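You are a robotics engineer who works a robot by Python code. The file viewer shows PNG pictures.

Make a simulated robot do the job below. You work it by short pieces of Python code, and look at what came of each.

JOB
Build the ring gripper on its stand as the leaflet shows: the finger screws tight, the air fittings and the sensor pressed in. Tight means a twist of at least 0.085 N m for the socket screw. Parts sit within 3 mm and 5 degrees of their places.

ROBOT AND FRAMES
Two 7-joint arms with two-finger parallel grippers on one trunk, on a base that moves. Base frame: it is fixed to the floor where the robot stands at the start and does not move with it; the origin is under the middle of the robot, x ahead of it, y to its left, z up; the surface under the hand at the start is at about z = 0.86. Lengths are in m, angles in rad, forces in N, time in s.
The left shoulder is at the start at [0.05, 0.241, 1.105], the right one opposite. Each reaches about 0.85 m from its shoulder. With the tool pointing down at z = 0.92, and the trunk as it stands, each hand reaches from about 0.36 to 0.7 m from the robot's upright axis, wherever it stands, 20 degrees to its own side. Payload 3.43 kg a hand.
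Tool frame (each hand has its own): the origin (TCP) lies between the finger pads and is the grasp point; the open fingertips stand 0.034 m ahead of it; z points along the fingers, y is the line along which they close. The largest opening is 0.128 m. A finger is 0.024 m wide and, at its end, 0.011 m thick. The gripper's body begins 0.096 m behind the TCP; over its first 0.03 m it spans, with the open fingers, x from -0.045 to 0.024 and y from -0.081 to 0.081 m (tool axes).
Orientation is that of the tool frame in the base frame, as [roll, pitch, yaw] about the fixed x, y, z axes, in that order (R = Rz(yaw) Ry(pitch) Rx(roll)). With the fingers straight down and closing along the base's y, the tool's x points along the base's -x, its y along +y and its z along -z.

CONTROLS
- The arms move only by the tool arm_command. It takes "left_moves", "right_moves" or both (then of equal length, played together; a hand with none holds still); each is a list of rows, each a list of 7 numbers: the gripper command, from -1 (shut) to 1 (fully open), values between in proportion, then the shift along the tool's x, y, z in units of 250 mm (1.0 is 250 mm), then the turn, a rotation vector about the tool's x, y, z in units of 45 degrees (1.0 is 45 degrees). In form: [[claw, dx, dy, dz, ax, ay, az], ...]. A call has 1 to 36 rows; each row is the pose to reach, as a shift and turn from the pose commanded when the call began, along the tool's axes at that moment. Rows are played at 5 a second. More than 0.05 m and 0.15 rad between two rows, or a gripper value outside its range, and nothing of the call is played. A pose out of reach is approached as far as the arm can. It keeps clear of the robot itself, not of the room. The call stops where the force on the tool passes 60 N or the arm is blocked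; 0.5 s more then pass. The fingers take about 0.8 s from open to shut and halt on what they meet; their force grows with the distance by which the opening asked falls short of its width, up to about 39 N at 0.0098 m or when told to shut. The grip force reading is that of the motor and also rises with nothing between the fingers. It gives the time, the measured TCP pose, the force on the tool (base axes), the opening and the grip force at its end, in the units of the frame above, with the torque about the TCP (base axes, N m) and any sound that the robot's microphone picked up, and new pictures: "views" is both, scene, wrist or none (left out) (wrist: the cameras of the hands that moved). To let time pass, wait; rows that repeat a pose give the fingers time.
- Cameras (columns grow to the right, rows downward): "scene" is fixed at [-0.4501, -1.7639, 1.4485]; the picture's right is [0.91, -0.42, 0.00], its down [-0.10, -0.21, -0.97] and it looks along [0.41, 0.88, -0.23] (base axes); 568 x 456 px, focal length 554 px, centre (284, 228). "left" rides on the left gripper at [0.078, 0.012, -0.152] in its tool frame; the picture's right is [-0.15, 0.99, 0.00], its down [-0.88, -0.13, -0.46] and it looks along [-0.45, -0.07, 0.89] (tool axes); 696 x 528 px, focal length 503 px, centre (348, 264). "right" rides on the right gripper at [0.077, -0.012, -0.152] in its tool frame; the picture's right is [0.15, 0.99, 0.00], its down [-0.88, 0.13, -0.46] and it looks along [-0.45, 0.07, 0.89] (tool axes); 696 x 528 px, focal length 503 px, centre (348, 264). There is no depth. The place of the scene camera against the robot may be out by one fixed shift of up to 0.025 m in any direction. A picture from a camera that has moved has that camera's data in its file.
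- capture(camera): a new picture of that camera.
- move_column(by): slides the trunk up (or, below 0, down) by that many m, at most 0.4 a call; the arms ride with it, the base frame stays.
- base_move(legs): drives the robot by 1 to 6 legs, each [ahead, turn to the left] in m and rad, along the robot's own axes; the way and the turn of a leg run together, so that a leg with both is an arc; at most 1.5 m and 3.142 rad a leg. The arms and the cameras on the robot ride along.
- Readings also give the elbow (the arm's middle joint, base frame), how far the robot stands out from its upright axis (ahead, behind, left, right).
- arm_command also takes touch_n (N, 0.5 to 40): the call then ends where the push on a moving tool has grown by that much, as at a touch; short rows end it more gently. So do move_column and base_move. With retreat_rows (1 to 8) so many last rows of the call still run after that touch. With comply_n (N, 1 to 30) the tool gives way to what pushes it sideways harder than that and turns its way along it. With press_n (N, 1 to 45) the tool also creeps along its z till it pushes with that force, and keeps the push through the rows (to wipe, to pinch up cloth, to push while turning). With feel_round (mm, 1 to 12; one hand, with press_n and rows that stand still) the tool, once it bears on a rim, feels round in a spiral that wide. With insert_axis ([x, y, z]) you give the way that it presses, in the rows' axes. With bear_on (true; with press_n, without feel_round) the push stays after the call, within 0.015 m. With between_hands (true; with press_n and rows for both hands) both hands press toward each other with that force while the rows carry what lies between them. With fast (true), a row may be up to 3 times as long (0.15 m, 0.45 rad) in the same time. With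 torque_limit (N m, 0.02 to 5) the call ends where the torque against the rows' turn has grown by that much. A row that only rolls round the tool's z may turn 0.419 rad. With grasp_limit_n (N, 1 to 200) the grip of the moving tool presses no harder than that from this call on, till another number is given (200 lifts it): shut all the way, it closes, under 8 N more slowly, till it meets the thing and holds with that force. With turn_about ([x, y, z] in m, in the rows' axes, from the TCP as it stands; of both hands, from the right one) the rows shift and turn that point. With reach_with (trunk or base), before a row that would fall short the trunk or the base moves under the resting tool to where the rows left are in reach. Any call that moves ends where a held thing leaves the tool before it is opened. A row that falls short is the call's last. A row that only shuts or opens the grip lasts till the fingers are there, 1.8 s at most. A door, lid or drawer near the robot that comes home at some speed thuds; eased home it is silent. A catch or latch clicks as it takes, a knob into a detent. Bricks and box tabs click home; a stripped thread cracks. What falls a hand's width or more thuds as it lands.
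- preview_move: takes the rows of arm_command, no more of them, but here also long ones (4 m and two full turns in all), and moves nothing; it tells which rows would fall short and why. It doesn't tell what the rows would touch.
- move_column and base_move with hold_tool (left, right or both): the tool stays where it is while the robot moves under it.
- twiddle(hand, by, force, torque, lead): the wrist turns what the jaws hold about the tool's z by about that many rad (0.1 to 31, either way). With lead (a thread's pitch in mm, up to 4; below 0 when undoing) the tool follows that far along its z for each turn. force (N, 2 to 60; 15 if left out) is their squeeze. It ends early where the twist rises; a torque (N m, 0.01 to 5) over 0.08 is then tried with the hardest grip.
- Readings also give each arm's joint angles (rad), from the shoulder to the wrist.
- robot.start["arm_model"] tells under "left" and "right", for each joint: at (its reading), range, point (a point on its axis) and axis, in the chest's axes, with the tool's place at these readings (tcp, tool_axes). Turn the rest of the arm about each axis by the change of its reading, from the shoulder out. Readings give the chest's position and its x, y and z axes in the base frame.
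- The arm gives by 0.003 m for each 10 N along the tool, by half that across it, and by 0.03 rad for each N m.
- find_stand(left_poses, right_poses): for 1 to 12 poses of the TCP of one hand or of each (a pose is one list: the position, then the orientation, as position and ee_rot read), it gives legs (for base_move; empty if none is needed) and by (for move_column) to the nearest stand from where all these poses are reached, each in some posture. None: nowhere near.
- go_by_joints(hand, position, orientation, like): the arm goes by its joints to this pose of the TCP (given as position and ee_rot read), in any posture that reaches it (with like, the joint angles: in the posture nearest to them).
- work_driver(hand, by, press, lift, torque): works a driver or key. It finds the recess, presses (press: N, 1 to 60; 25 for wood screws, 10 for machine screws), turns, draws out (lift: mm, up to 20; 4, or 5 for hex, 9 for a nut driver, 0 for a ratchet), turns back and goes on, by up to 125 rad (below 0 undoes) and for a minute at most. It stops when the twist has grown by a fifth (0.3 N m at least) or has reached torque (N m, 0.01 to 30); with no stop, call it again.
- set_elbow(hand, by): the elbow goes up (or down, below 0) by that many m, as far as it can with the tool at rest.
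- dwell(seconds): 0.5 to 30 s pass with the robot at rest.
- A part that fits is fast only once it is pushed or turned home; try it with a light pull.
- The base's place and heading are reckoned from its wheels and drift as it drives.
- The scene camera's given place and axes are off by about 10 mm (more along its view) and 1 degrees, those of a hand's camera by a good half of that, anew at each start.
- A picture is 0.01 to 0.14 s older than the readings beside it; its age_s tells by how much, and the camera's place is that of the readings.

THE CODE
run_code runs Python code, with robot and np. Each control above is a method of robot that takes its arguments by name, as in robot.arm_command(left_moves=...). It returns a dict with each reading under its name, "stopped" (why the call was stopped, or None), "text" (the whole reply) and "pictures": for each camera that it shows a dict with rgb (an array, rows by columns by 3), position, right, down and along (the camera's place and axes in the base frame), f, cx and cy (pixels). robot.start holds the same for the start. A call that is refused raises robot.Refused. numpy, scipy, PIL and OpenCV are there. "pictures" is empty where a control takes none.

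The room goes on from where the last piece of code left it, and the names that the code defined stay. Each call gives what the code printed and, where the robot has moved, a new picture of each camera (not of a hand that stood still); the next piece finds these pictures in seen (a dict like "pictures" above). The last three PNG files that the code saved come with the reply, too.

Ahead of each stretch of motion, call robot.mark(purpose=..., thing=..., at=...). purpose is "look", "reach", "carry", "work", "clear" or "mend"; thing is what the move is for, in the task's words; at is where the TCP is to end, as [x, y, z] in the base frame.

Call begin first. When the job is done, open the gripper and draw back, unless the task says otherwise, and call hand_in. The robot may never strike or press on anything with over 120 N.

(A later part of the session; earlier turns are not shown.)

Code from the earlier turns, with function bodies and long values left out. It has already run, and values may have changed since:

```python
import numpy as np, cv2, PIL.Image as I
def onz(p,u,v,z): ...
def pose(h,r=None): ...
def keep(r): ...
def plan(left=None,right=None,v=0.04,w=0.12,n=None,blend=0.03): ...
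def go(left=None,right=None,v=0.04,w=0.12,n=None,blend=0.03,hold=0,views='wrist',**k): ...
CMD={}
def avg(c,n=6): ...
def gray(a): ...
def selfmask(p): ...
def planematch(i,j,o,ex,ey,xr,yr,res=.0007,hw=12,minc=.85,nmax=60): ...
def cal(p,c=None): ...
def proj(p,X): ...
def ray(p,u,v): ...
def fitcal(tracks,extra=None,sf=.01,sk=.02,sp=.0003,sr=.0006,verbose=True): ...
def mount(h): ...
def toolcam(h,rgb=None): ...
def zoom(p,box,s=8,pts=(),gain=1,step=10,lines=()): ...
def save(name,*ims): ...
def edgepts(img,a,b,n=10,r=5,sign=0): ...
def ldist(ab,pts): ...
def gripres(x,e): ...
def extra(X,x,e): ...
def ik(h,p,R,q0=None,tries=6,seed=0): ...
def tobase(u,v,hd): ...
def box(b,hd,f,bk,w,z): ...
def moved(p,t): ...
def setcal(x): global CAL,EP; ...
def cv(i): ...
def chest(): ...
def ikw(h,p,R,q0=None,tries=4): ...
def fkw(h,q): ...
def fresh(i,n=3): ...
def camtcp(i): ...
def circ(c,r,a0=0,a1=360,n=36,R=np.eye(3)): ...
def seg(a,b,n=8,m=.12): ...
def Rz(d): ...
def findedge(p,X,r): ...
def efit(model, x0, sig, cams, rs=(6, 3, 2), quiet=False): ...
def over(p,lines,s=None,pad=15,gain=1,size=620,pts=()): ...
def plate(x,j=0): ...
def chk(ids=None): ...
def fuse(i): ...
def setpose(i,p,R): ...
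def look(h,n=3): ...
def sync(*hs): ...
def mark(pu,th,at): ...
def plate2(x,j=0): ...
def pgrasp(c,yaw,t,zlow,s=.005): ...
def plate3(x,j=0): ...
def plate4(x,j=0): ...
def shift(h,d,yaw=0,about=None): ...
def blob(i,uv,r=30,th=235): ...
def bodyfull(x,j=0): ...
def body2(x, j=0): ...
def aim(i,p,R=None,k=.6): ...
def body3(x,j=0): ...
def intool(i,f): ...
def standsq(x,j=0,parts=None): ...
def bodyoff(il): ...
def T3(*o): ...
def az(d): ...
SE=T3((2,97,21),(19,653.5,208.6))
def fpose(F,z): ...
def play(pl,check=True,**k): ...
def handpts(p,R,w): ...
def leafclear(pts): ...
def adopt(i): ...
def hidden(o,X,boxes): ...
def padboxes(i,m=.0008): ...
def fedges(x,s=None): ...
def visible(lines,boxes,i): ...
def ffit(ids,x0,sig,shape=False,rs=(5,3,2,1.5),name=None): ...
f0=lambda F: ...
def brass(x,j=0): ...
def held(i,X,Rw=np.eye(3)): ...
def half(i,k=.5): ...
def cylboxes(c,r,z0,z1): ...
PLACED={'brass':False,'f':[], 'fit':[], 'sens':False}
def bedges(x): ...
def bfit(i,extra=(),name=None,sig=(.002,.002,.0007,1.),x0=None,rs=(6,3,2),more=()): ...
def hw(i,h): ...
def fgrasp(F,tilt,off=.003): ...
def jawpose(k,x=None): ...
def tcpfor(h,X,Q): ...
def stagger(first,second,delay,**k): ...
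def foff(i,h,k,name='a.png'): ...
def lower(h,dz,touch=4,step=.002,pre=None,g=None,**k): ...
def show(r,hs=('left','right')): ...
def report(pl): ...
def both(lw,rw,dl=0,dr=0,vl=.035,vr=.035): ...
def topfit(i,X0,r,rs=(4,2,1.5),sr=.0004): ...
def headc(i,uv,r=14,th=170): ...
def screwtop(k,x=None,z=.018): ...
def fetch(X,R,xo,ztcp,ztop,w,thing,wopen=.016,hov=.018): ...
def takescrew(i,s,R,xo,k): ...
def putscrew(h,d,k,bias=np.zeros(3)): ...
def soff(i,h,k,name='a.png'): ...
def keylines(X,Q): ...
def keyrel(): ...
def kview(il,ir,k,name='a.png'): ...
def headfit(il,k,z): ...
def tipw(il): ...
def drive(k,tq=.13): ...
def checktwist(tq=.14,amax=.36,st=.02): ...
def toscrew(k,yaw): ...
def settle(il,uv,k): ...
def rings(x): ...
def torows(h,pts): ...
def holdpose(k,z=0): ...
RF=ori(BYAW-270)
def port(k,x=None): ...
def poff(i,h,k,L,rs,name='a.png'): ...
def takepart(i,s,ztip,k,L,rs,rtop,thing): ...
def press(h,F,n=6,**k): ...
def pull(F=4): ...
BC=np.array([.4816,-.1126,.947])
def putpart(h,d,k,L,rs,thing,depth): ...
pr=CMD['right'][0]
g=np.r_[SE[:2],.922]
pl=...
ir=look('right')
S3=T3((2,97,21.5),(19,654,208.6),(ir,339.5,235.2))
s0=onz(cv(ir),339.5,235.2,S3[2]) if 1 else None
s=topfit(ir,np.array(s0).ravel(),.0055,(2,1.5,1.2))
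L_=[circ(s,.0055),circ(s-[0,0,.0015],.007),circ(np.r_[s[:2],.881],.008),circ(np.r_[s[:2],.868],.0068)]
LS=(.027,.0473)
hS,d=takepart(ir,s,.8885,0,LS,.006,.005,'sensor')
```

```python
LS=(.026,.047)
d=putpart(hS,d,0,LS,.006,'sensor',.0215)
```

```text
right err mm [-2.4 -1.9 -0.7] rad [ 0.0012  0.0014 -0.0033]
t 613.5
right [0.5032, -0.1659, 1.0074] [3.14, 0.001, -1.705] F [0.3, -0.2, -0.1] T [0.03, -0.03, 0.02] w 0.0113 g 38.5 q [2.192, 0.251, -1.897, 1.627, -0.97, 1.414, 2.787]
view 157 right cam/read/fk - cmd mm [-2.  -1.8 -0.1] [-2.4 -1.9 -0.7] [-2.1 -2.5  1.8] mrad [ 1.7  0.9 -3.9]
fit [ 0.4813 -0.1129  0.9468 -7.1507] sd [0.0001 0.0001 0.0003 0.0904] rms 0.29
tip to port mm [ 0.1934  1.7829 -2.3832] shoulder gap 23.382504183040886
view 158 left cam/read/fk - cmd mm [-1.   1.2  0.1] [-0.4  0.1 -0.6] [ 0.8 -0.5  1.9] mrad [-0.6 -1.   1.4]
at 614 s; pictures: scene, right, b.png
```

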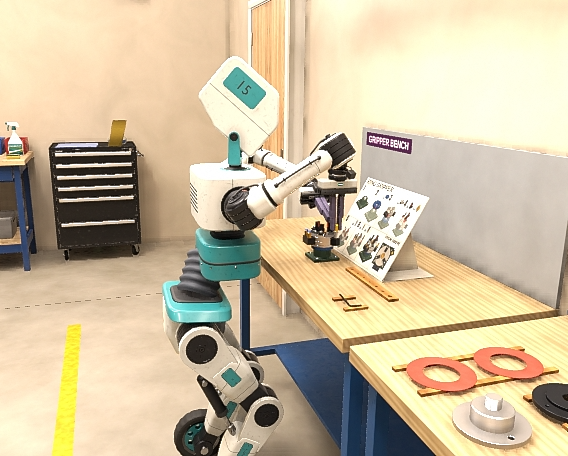

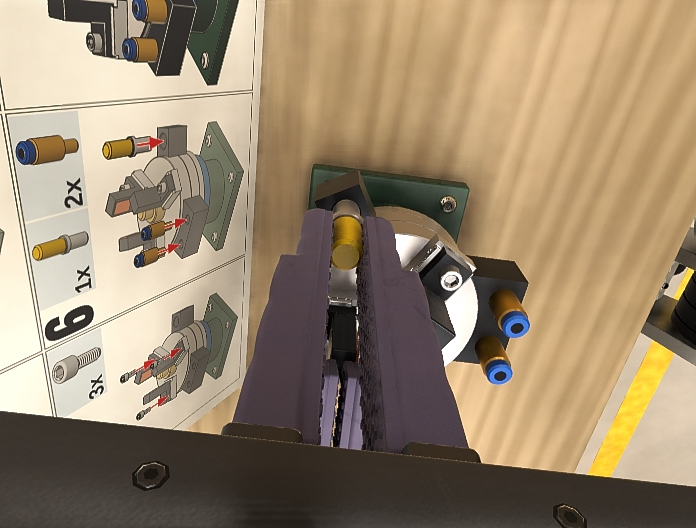

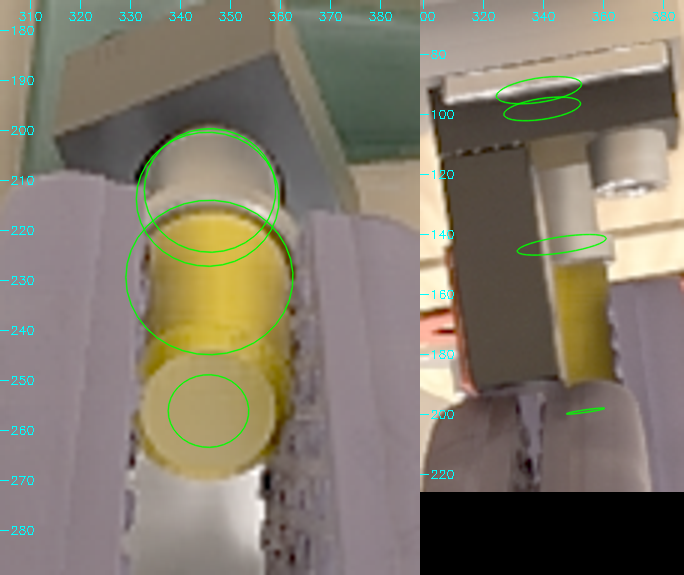

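```python
mark('work','sensor',CMD['right'][0]+[0,.0014,-.0235])
r=lower('right',.029,7,step=.0016,pre=shift('right',[0.0001,.0013,0]));i=look('right');d=poff(i,hS,0,LS,.006)
```

```text
went mm [ -1.3  -0.2 -21.7]
t 617.7
right [0.5044, -0.1629, 0.9864] [3.139, -0.001, -1.705] F [-2.1, 2.6, -0.3] T [-0.05, 0.04, 0.02] w 0.0113 g 39.4 q [2.162, 0.241, -1.92, 1.648, -1.0, 1.372, 2.805]
  > heard: snap
  > stopped in row 18 (right hand): the force on the tool changed by as much as was asked; the commanded pose now lies on the row's line, as far along as the tool got
view 159 right cam/read/fk - cmd mm [-1.2 -0.7  0.6] [-1.3 -0.2 -0.8] [-1.8 -1.8  0.8] mrad [-0.7  2.5 -4. ]
fit [ 0.4818 -0.1129  0.9478 -7.0956] sd [0.0001 0.0001 0.0003 0.088 ] rms 0.2
tip to port mm [ 0.0661 -0.4598 19.5405] shoulder gap 1.4590286876007275
view 160 left cam/read/fk - cmd mm [-1.3  1.3  0.1] [-0.7  0.2 -0.6] [ 0.5 -0.4  1.9] mrad [-0.6 -1.2  0.7]
at 618 s; pictures: scene, right, a.png
```

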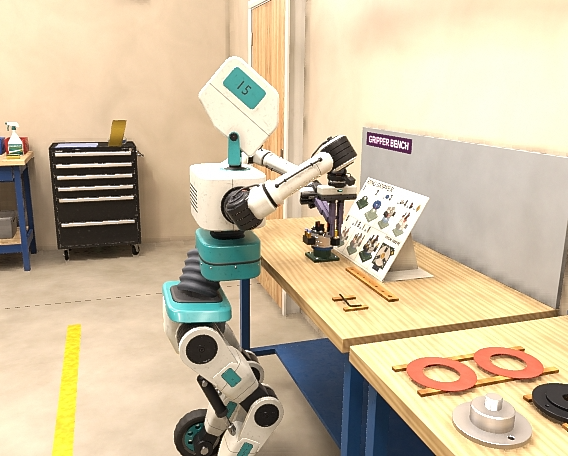

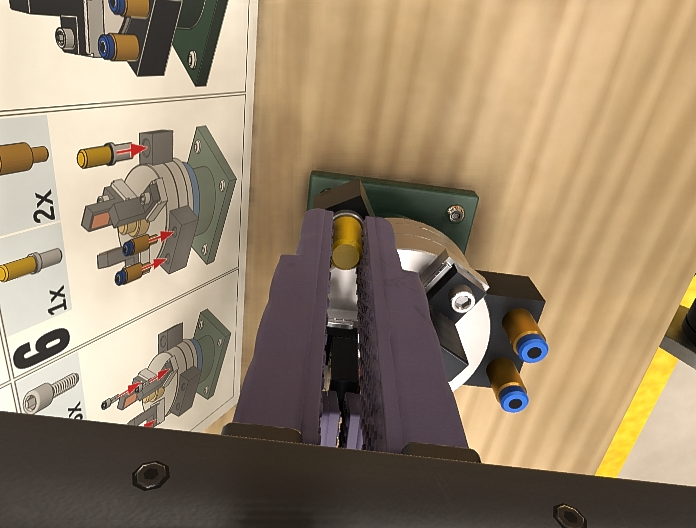

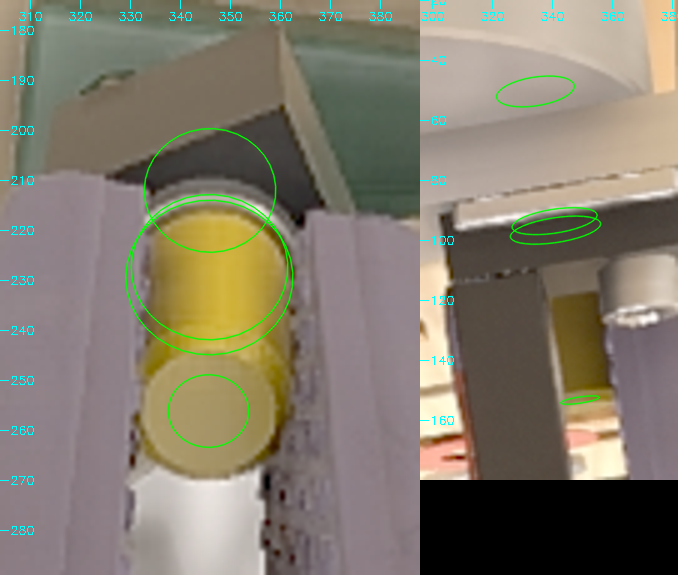

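```python
sync('right')
mark('work','sensor',CMD['right'][0]-[0,0,.001])
r=press('right',14,4);print(r['left_ft_force']);i=look('right');d=poff(i,hS,0,LS,.006)
```

```text
t 618.7
right [0.5044, -0.163, 0.9863] [3.14, -0.001, -1.705] F [-4.0, -2.1, 13.7] T [-0.13, 0.16, 0.04] w 0.0113 g 39.1 q [2.159, 0.241, -1.92, 1.646, -1.002, 1.372, 2.805]
went mm [ 0.  -0.1 -0.1]
[1.1, -0.4, 18.3]
view 161 right cam/read/fk - cmd mm [ 0.4 -0.2  1.3] [ 0.2  0.3 -0.1] [-0.2 -0.3  0.1] mrad [ 0.8  0.1 -0.4]
fit [ 0.4819 -0.1127  0.9474 -7.067 ] sd [0.0001 0.0001 0.0003 0.0877] rms 0.2
tip to port mm [ 0.0649 -0.5416 19.7887] shoulder gap 1.2109122087706758
view 162 left cam/read/fk - cmd mm [-1.8  1.3  0.1] [-1.1  0.2 -0.6] [-0.4  0.2  0.3] mrad [ 0.5 -2.5 -0.6]
at 619 s; pictures: scene, a.png
```

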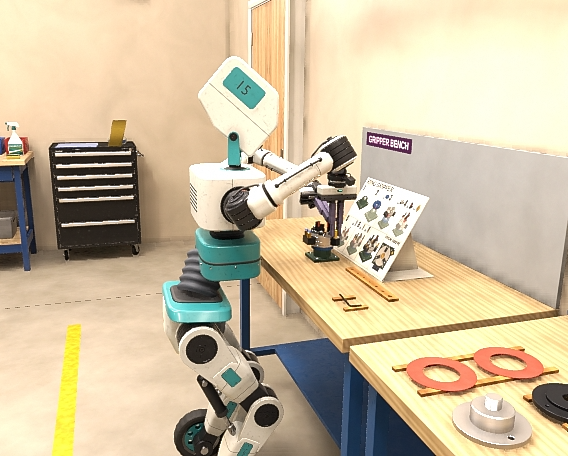

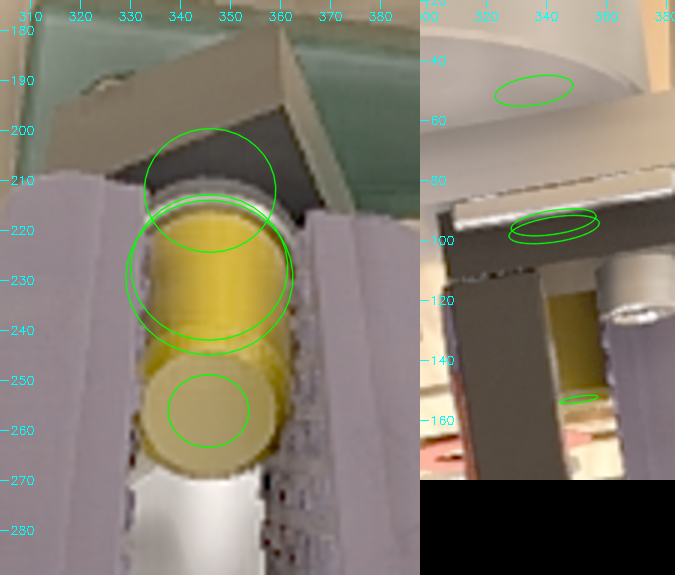

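```python
p,R=CMD['right'];z0=pose('right')[0][2]
mark('work','sensor',p+[0,0,.001])
r=keep(robot.arm_command(right_moves=torows('right',[(p+[0,0,z],R,0.) for z in [.001,.002,.003,.0038,.0044,.005,.0055,.006]]),touch_n=4));show(r,['right']);sync('right');print('rose mm',round((pose('right')[0][2]-z0)*1000,1),'left',r['left_ft_force'])
i=look('right');d=poff(i,hS,0,LS,.006)
```

```text
t 620.5
right [0.5044, -0.1629, 0.9864] [-3.139, -0.001, -1.704] F [-0.7, 0.3, 2.2] T [-0.13, 0.05, -0.01] w 0.0113 g 38.8 q [2.162, 0.241, -1.918, 1.649, -1.002, 1.37, 2.806]
rose mm 0.1 left [0.2, 0.1, 16.9]
view 163 right cam/read/fk - cmd mm [ 0.9 -1.3  1. ] [ 0.1 -0.2  0.1] [-0.1  0.2 -0.1] mrad [-0.2  0.1 -0.4]
fit [ 0.4822 -0.1124  0.9468 -6.897 ] sd [0.0001 0.0001 0.0003 0.0898] rms 0.18
tip to port mm [-0.0369 -0.3987 19.3235] shoulder gap 1.676209843541998
view 164 left cam/read/fk - cmd mm [-1.5  1.2  0.1] [-0.9  0.1 -0.6] [ 0.7  0.7 -0.2] mrad [-0.7 -0.7 -0.7]
at 621 s; pictures: scene, a.png
```

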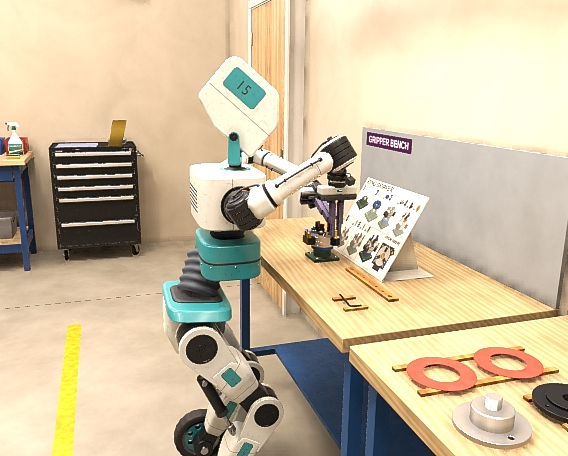

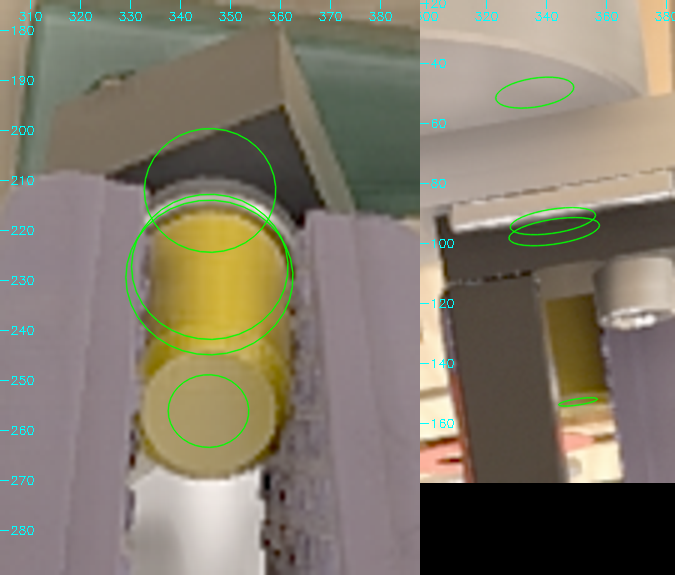

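```python
r=pull(4)
i=look('right');d=poff(i,hS,0,LS,.006)
PLACED['sens']=True
print(robot.start['left_position'] if 'left_position' in robot.start else [k for k in robot.start])
```

```text
t 622.1
right [0.5044, -0.1629, 0.9864] [-3.141, 0.001, -1.704] F [-0.4, 1.6, 1.2] T [-0.07, 0.01, 0.0] w 0.0113 g 39.0 q [2.162, 0.243, -1.918, 1.649, -1.002, 1.37, 2.806]
  > stopped in row 5 (right hand): the force on the tool changed by as much as was asked; the commanded pose now lies on the row's line, as far along as the tool got
rose mm 0.0 left [-0.6, -0.1, 18.4]
view 165 right cam/read/fk - cmd mm [ 0.7 -0.9  0.8] [-0.1  0.1 -0.1] [ 0.1 -0.1  0.1] mrad [-0.6 -0.1 -0.1]
fit [ 0.4824 -0.1126  0.947  -6.9438] sd [0.0001 0.0001 0.0003 0.0898] rms 0.18
tip to port mm [ 0.0013 -0.4974 19.4764] shoulder gap 1.5231690247516916
view 166 left cam/read/fk - cmd mm [-1.3  1.2  0.1] [-0.7  0.1 -0.6] [ 0.8  0.7 -0.2] mrad [-0.8 -0.6 -0.7]
[0.3005, -0.0589, 1.2204]
at 622 s; pictures: scene, a.png
```

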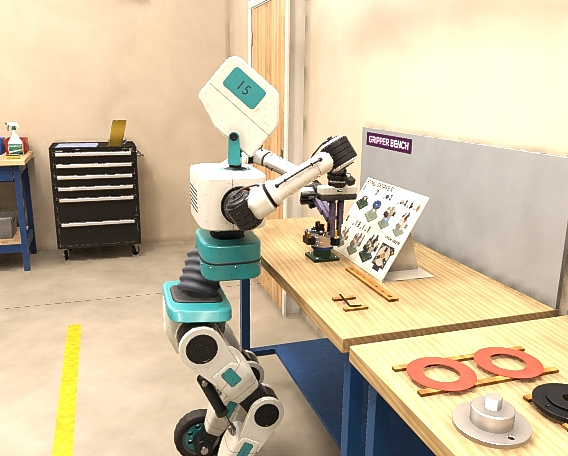

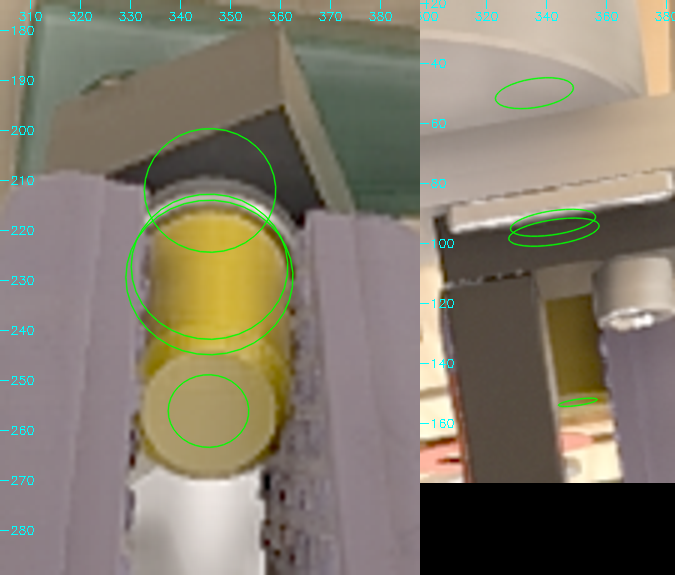

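```python
sync('left')
pr=CMD['right'][0];pL,RL=CMD['left']
er=np.array([.43,-.25,1.11]);el=np.array([.47,.04,1.05])
mark('clear','sensor',er);go(right=[(None,None,.021)],n=1)
pr=CMD['right'][0]
pl=both([(pL+[0,0,.03],RL,.002),(pL+[-.008,.06,.036],RL,.03),(el,RL,.128)],[(np.r_[pr[:2],1.045],RF,.021),(np.array([.475,-.205,1.085]),RF,.05),(er,RF,.128)],dl=3,vl=.028,vr=.028)
print(report(pl))
for a,b in zip(pl['left'],pl['right']): print(np.round(a[0],3),round(a[2],3),np.round(b[0],3),round(b[2],3))
assert report(pl)>.018
r=play(pl);ir=look('right');il=look('left')
```

```text
right err mm [ 0.6 -1.9  1.1] rad [-0.0024 -0.0016  0.0009]
t 622.8
right [0.5051, -0.1649, 0.9876] [-3.139, -0.001, -1.704] F [0.1, -0.3, -1.1] T [-0.01, 0.01, -0.02] w 0.0213 g 0.1 q [2.161, 0.243, -1.92, 1.648, -1.005, 1.37, 2.805]
11 rows; clear [0.058 0.075 0.026]
0.026027793506960155
[ 0.508 -0.092  1.016] 0.002 [ 0.505 -0.163  0.997] 0.021
[ 0.508 -0.092  1.016] 0.002 [ 0.505 -0.163  1.019] 0.021
[ 0.508 -0.092  1.016] 0.002 [ 0.501 -0.167  1.042] 0.021
[ 0.508 -0.092  1.027] 0.002 [ 0.493 -0.179  1.06 ] 0.032
[ 0.507 -0.084  1.041] 0.004 [ 0.481 -0.195  1.075] 0.043
[ 0.504 -0.064  1.048] 0.015 [ 0.468 -0.212  1.088] 0.062
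[ 0.5   -0.039  1.05 ] 0.027 [ 0.452 -0.228  1.098] 0.09
[ 0.493 -0.014  1.051] 0.054 [ 0.437 -0.243  1.106] 0.115
[0.483 0.009 1.051] 0.086 [ 0.43 -0.25  1.11] 0.128
[0.474 0.03  1.05 ] 0.114 [ 0.43 -0.25  1.11] 0.128
[0.47 0.04 1.05] 0.128 [ 0.43 -0.25  1.11] 0.128
11 rows; clear [0.058 0.075 0.026]
left resynced [ 1.  -0.2 -4.9]
t 625.9
left [0.471, 0.0398, 1.0451] [-3.139, 1.134, 1.441] F [0.0, -0.1, 0.6] T [-0.02, 0.01, -0.03] w 0.1278 g 0.0 q [2.248, 1.457, -2.159, 2.103, -0.442, 1.018, 1.915]
right [0.4308, -0.2526, 1.1108] [3.138, 0.0, -1.698] F [0.3, 0.2, 0.4] T [0.0, 0.03, 0.02] w 0.1278 g 0.2 q [2.412, 0.567, -1.794, 1.806, -0.833, 1.662, 2.745]
view 167 right cam/read/fk - cmd mm [ 2.2 -2.4  0.4] [ 0.8 -2.6  0.8] [ 2.6 -2.   0. ] mrad [0.5 3.3 3.2]
view 168 left cam/read/fk - cmd mm [-0.6  0.5 -0.5] [-0.5  0.1  0.9] [ 0.5 -0.1 -0.9] mrad [ 0.5 -0.6 -0.5]
at 626 s; pictures: scene, right, left
```

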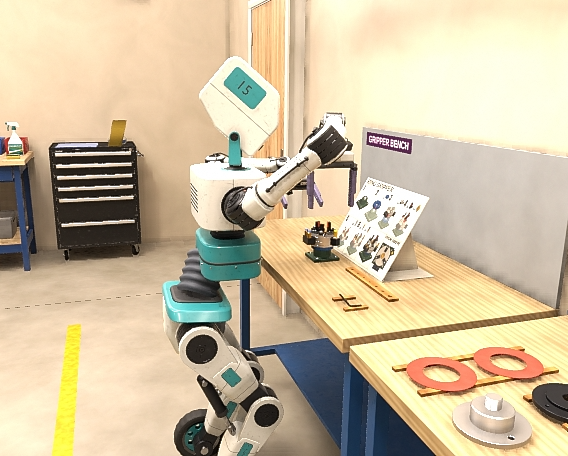

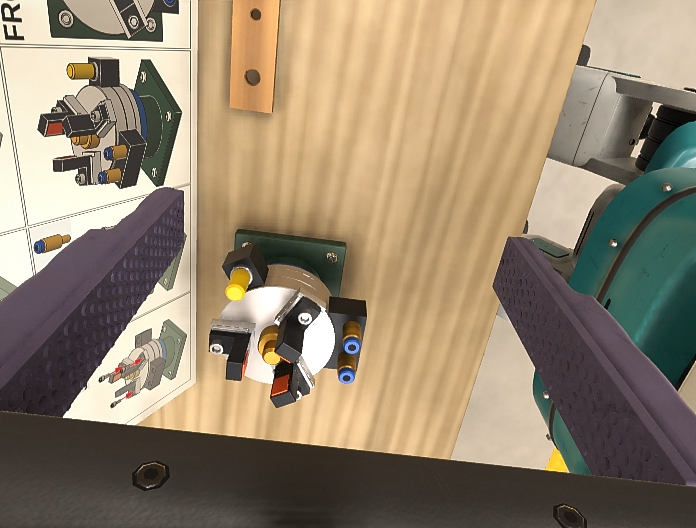

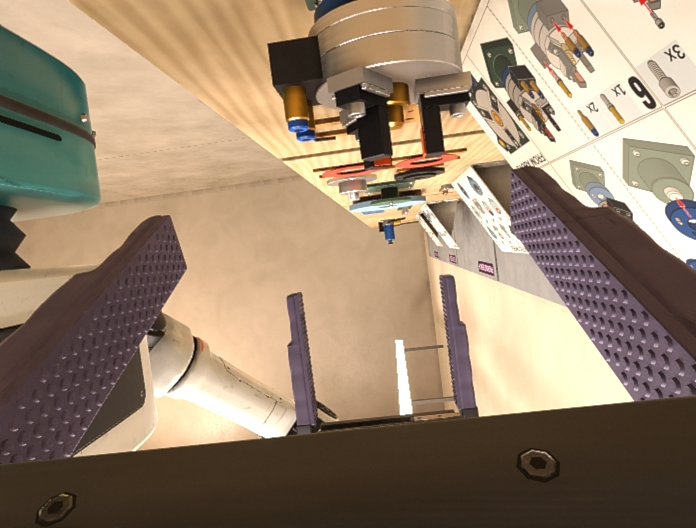

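```python
x=bfit(ir,cylboxes(port(0)+[0,0,.027],.0085,-.027,0),name='c.png',sig=(.003,.003,.002,3,3,3),x0=np.r_[BC,-7.1,0,0]);print(x)
from PIL import Image
a=Image.fromarray(cv(ir)['rgb']).crop((190,215,390,420)).resize((900,922),Image.LANCZOS).rotate(-90,expand=True);a.save('a.png')
b=Image.fromarray(cv(il)['rgb']).crop((255,0,490,180)).resize((1057,810),Image.LANCZOS).rotate(180)
sc=robot.capture(camera='scene')['pictures']['scene']['rgb']
c=Image.fromarray(sc).crop((290,210,390,320)).resize((736,810),Image.LANCZOS)
o=Image.new('RGB',(1057+736,810));o.paste(b,(0,0));o.paste(c,(1057,0));o.save('b.png')
```

```text
fit [ 0.4816 -0.1122  0.9459 -6.7567 -0.1486  0.4146] sd [0.0001 0.0004 0.0006 0.2009 0.2854 0.3166] rms 0.25
[ 0.4816 -0.1122  0.9459 -6.7567 -0.1486  0.4146]
at 626 s; pictures: c.png, a.png, b.png
```

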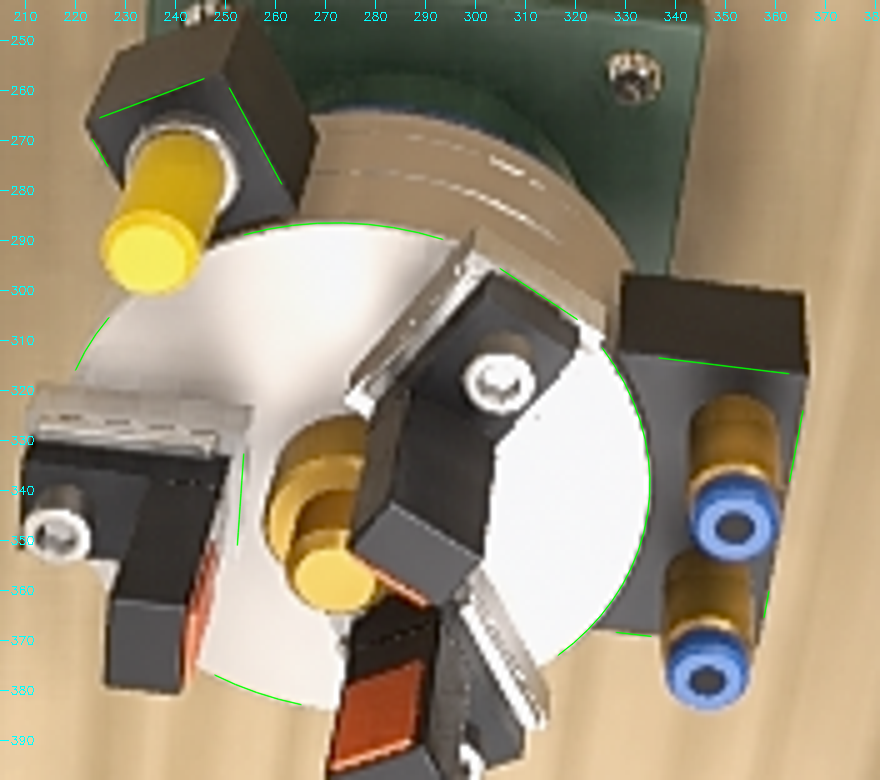

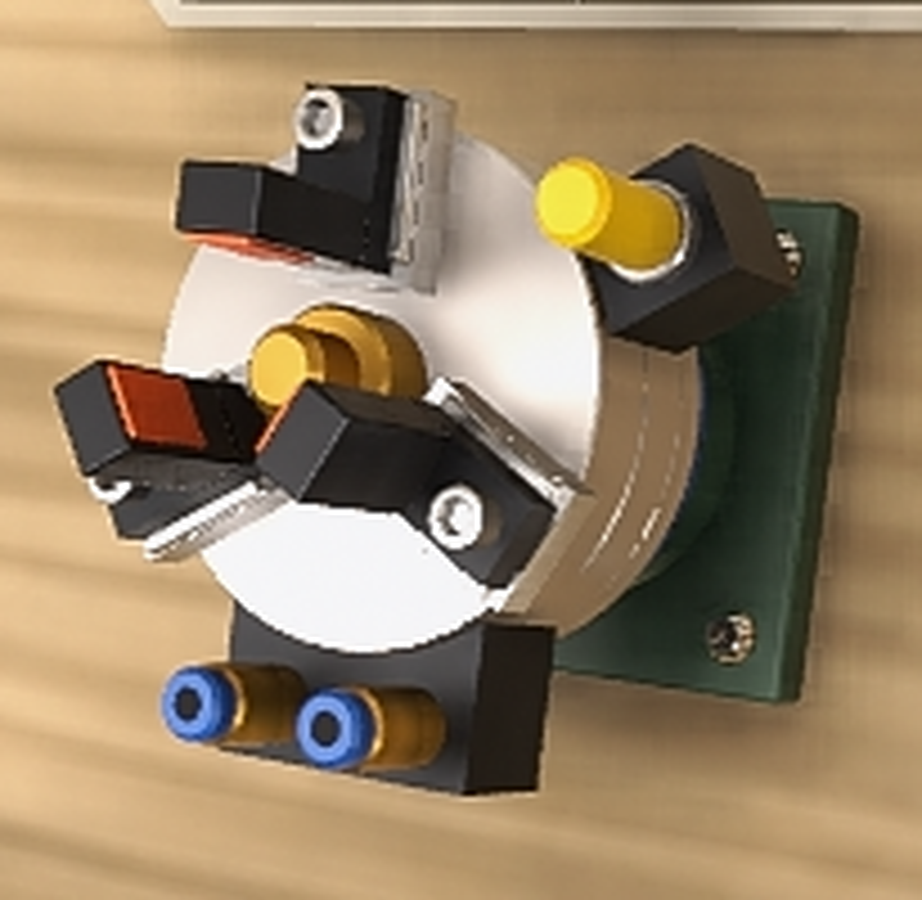

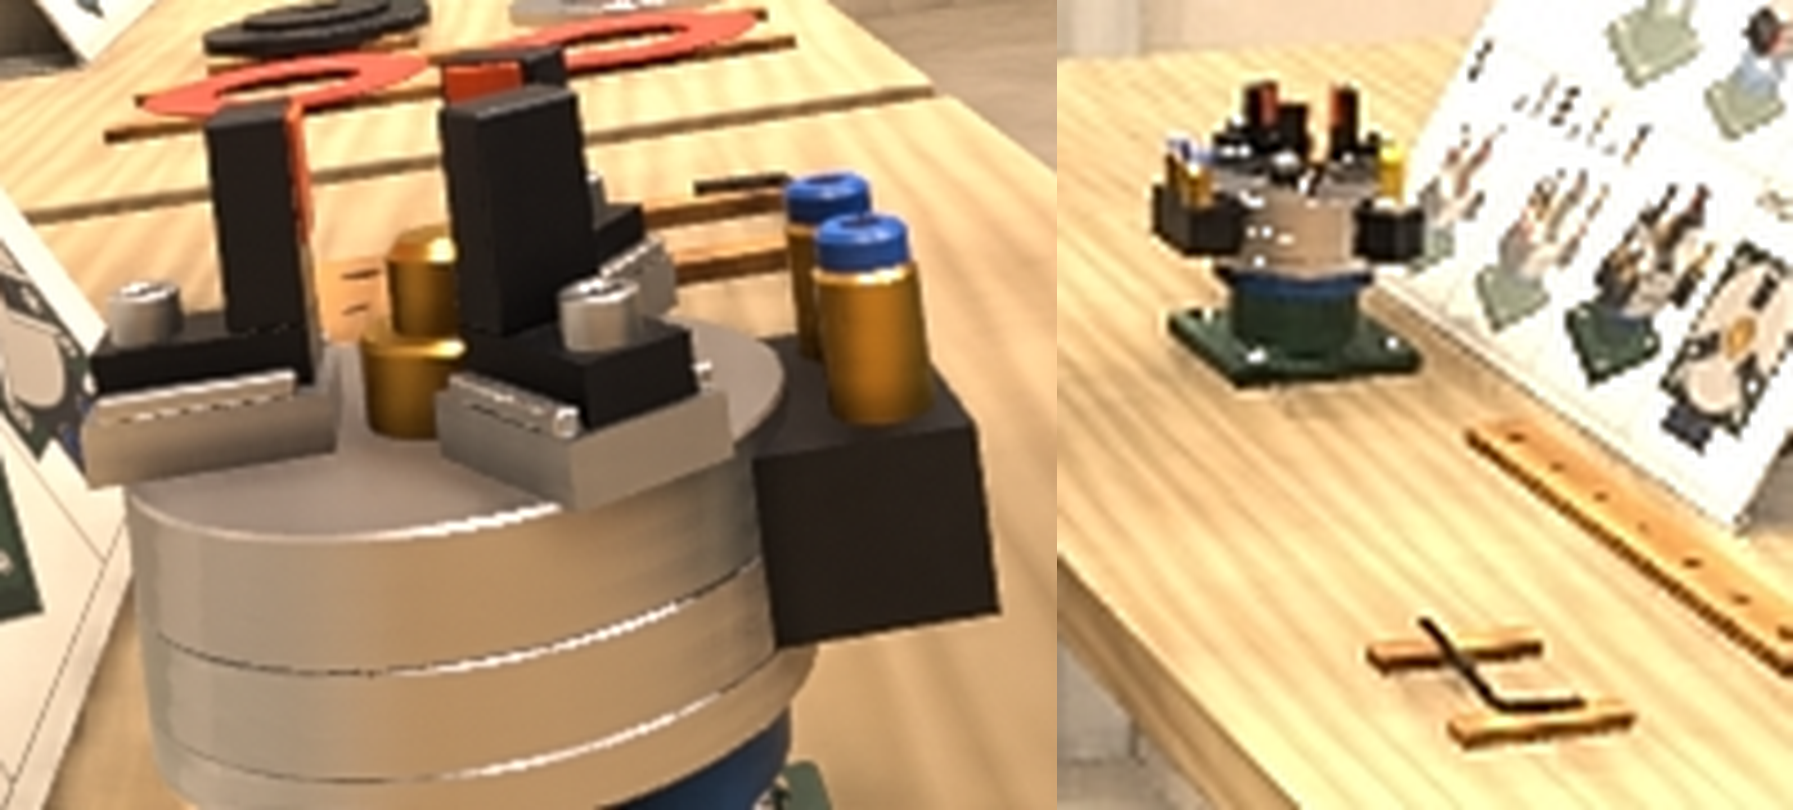

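Request:
hand_in()

```text
Handed in.
```

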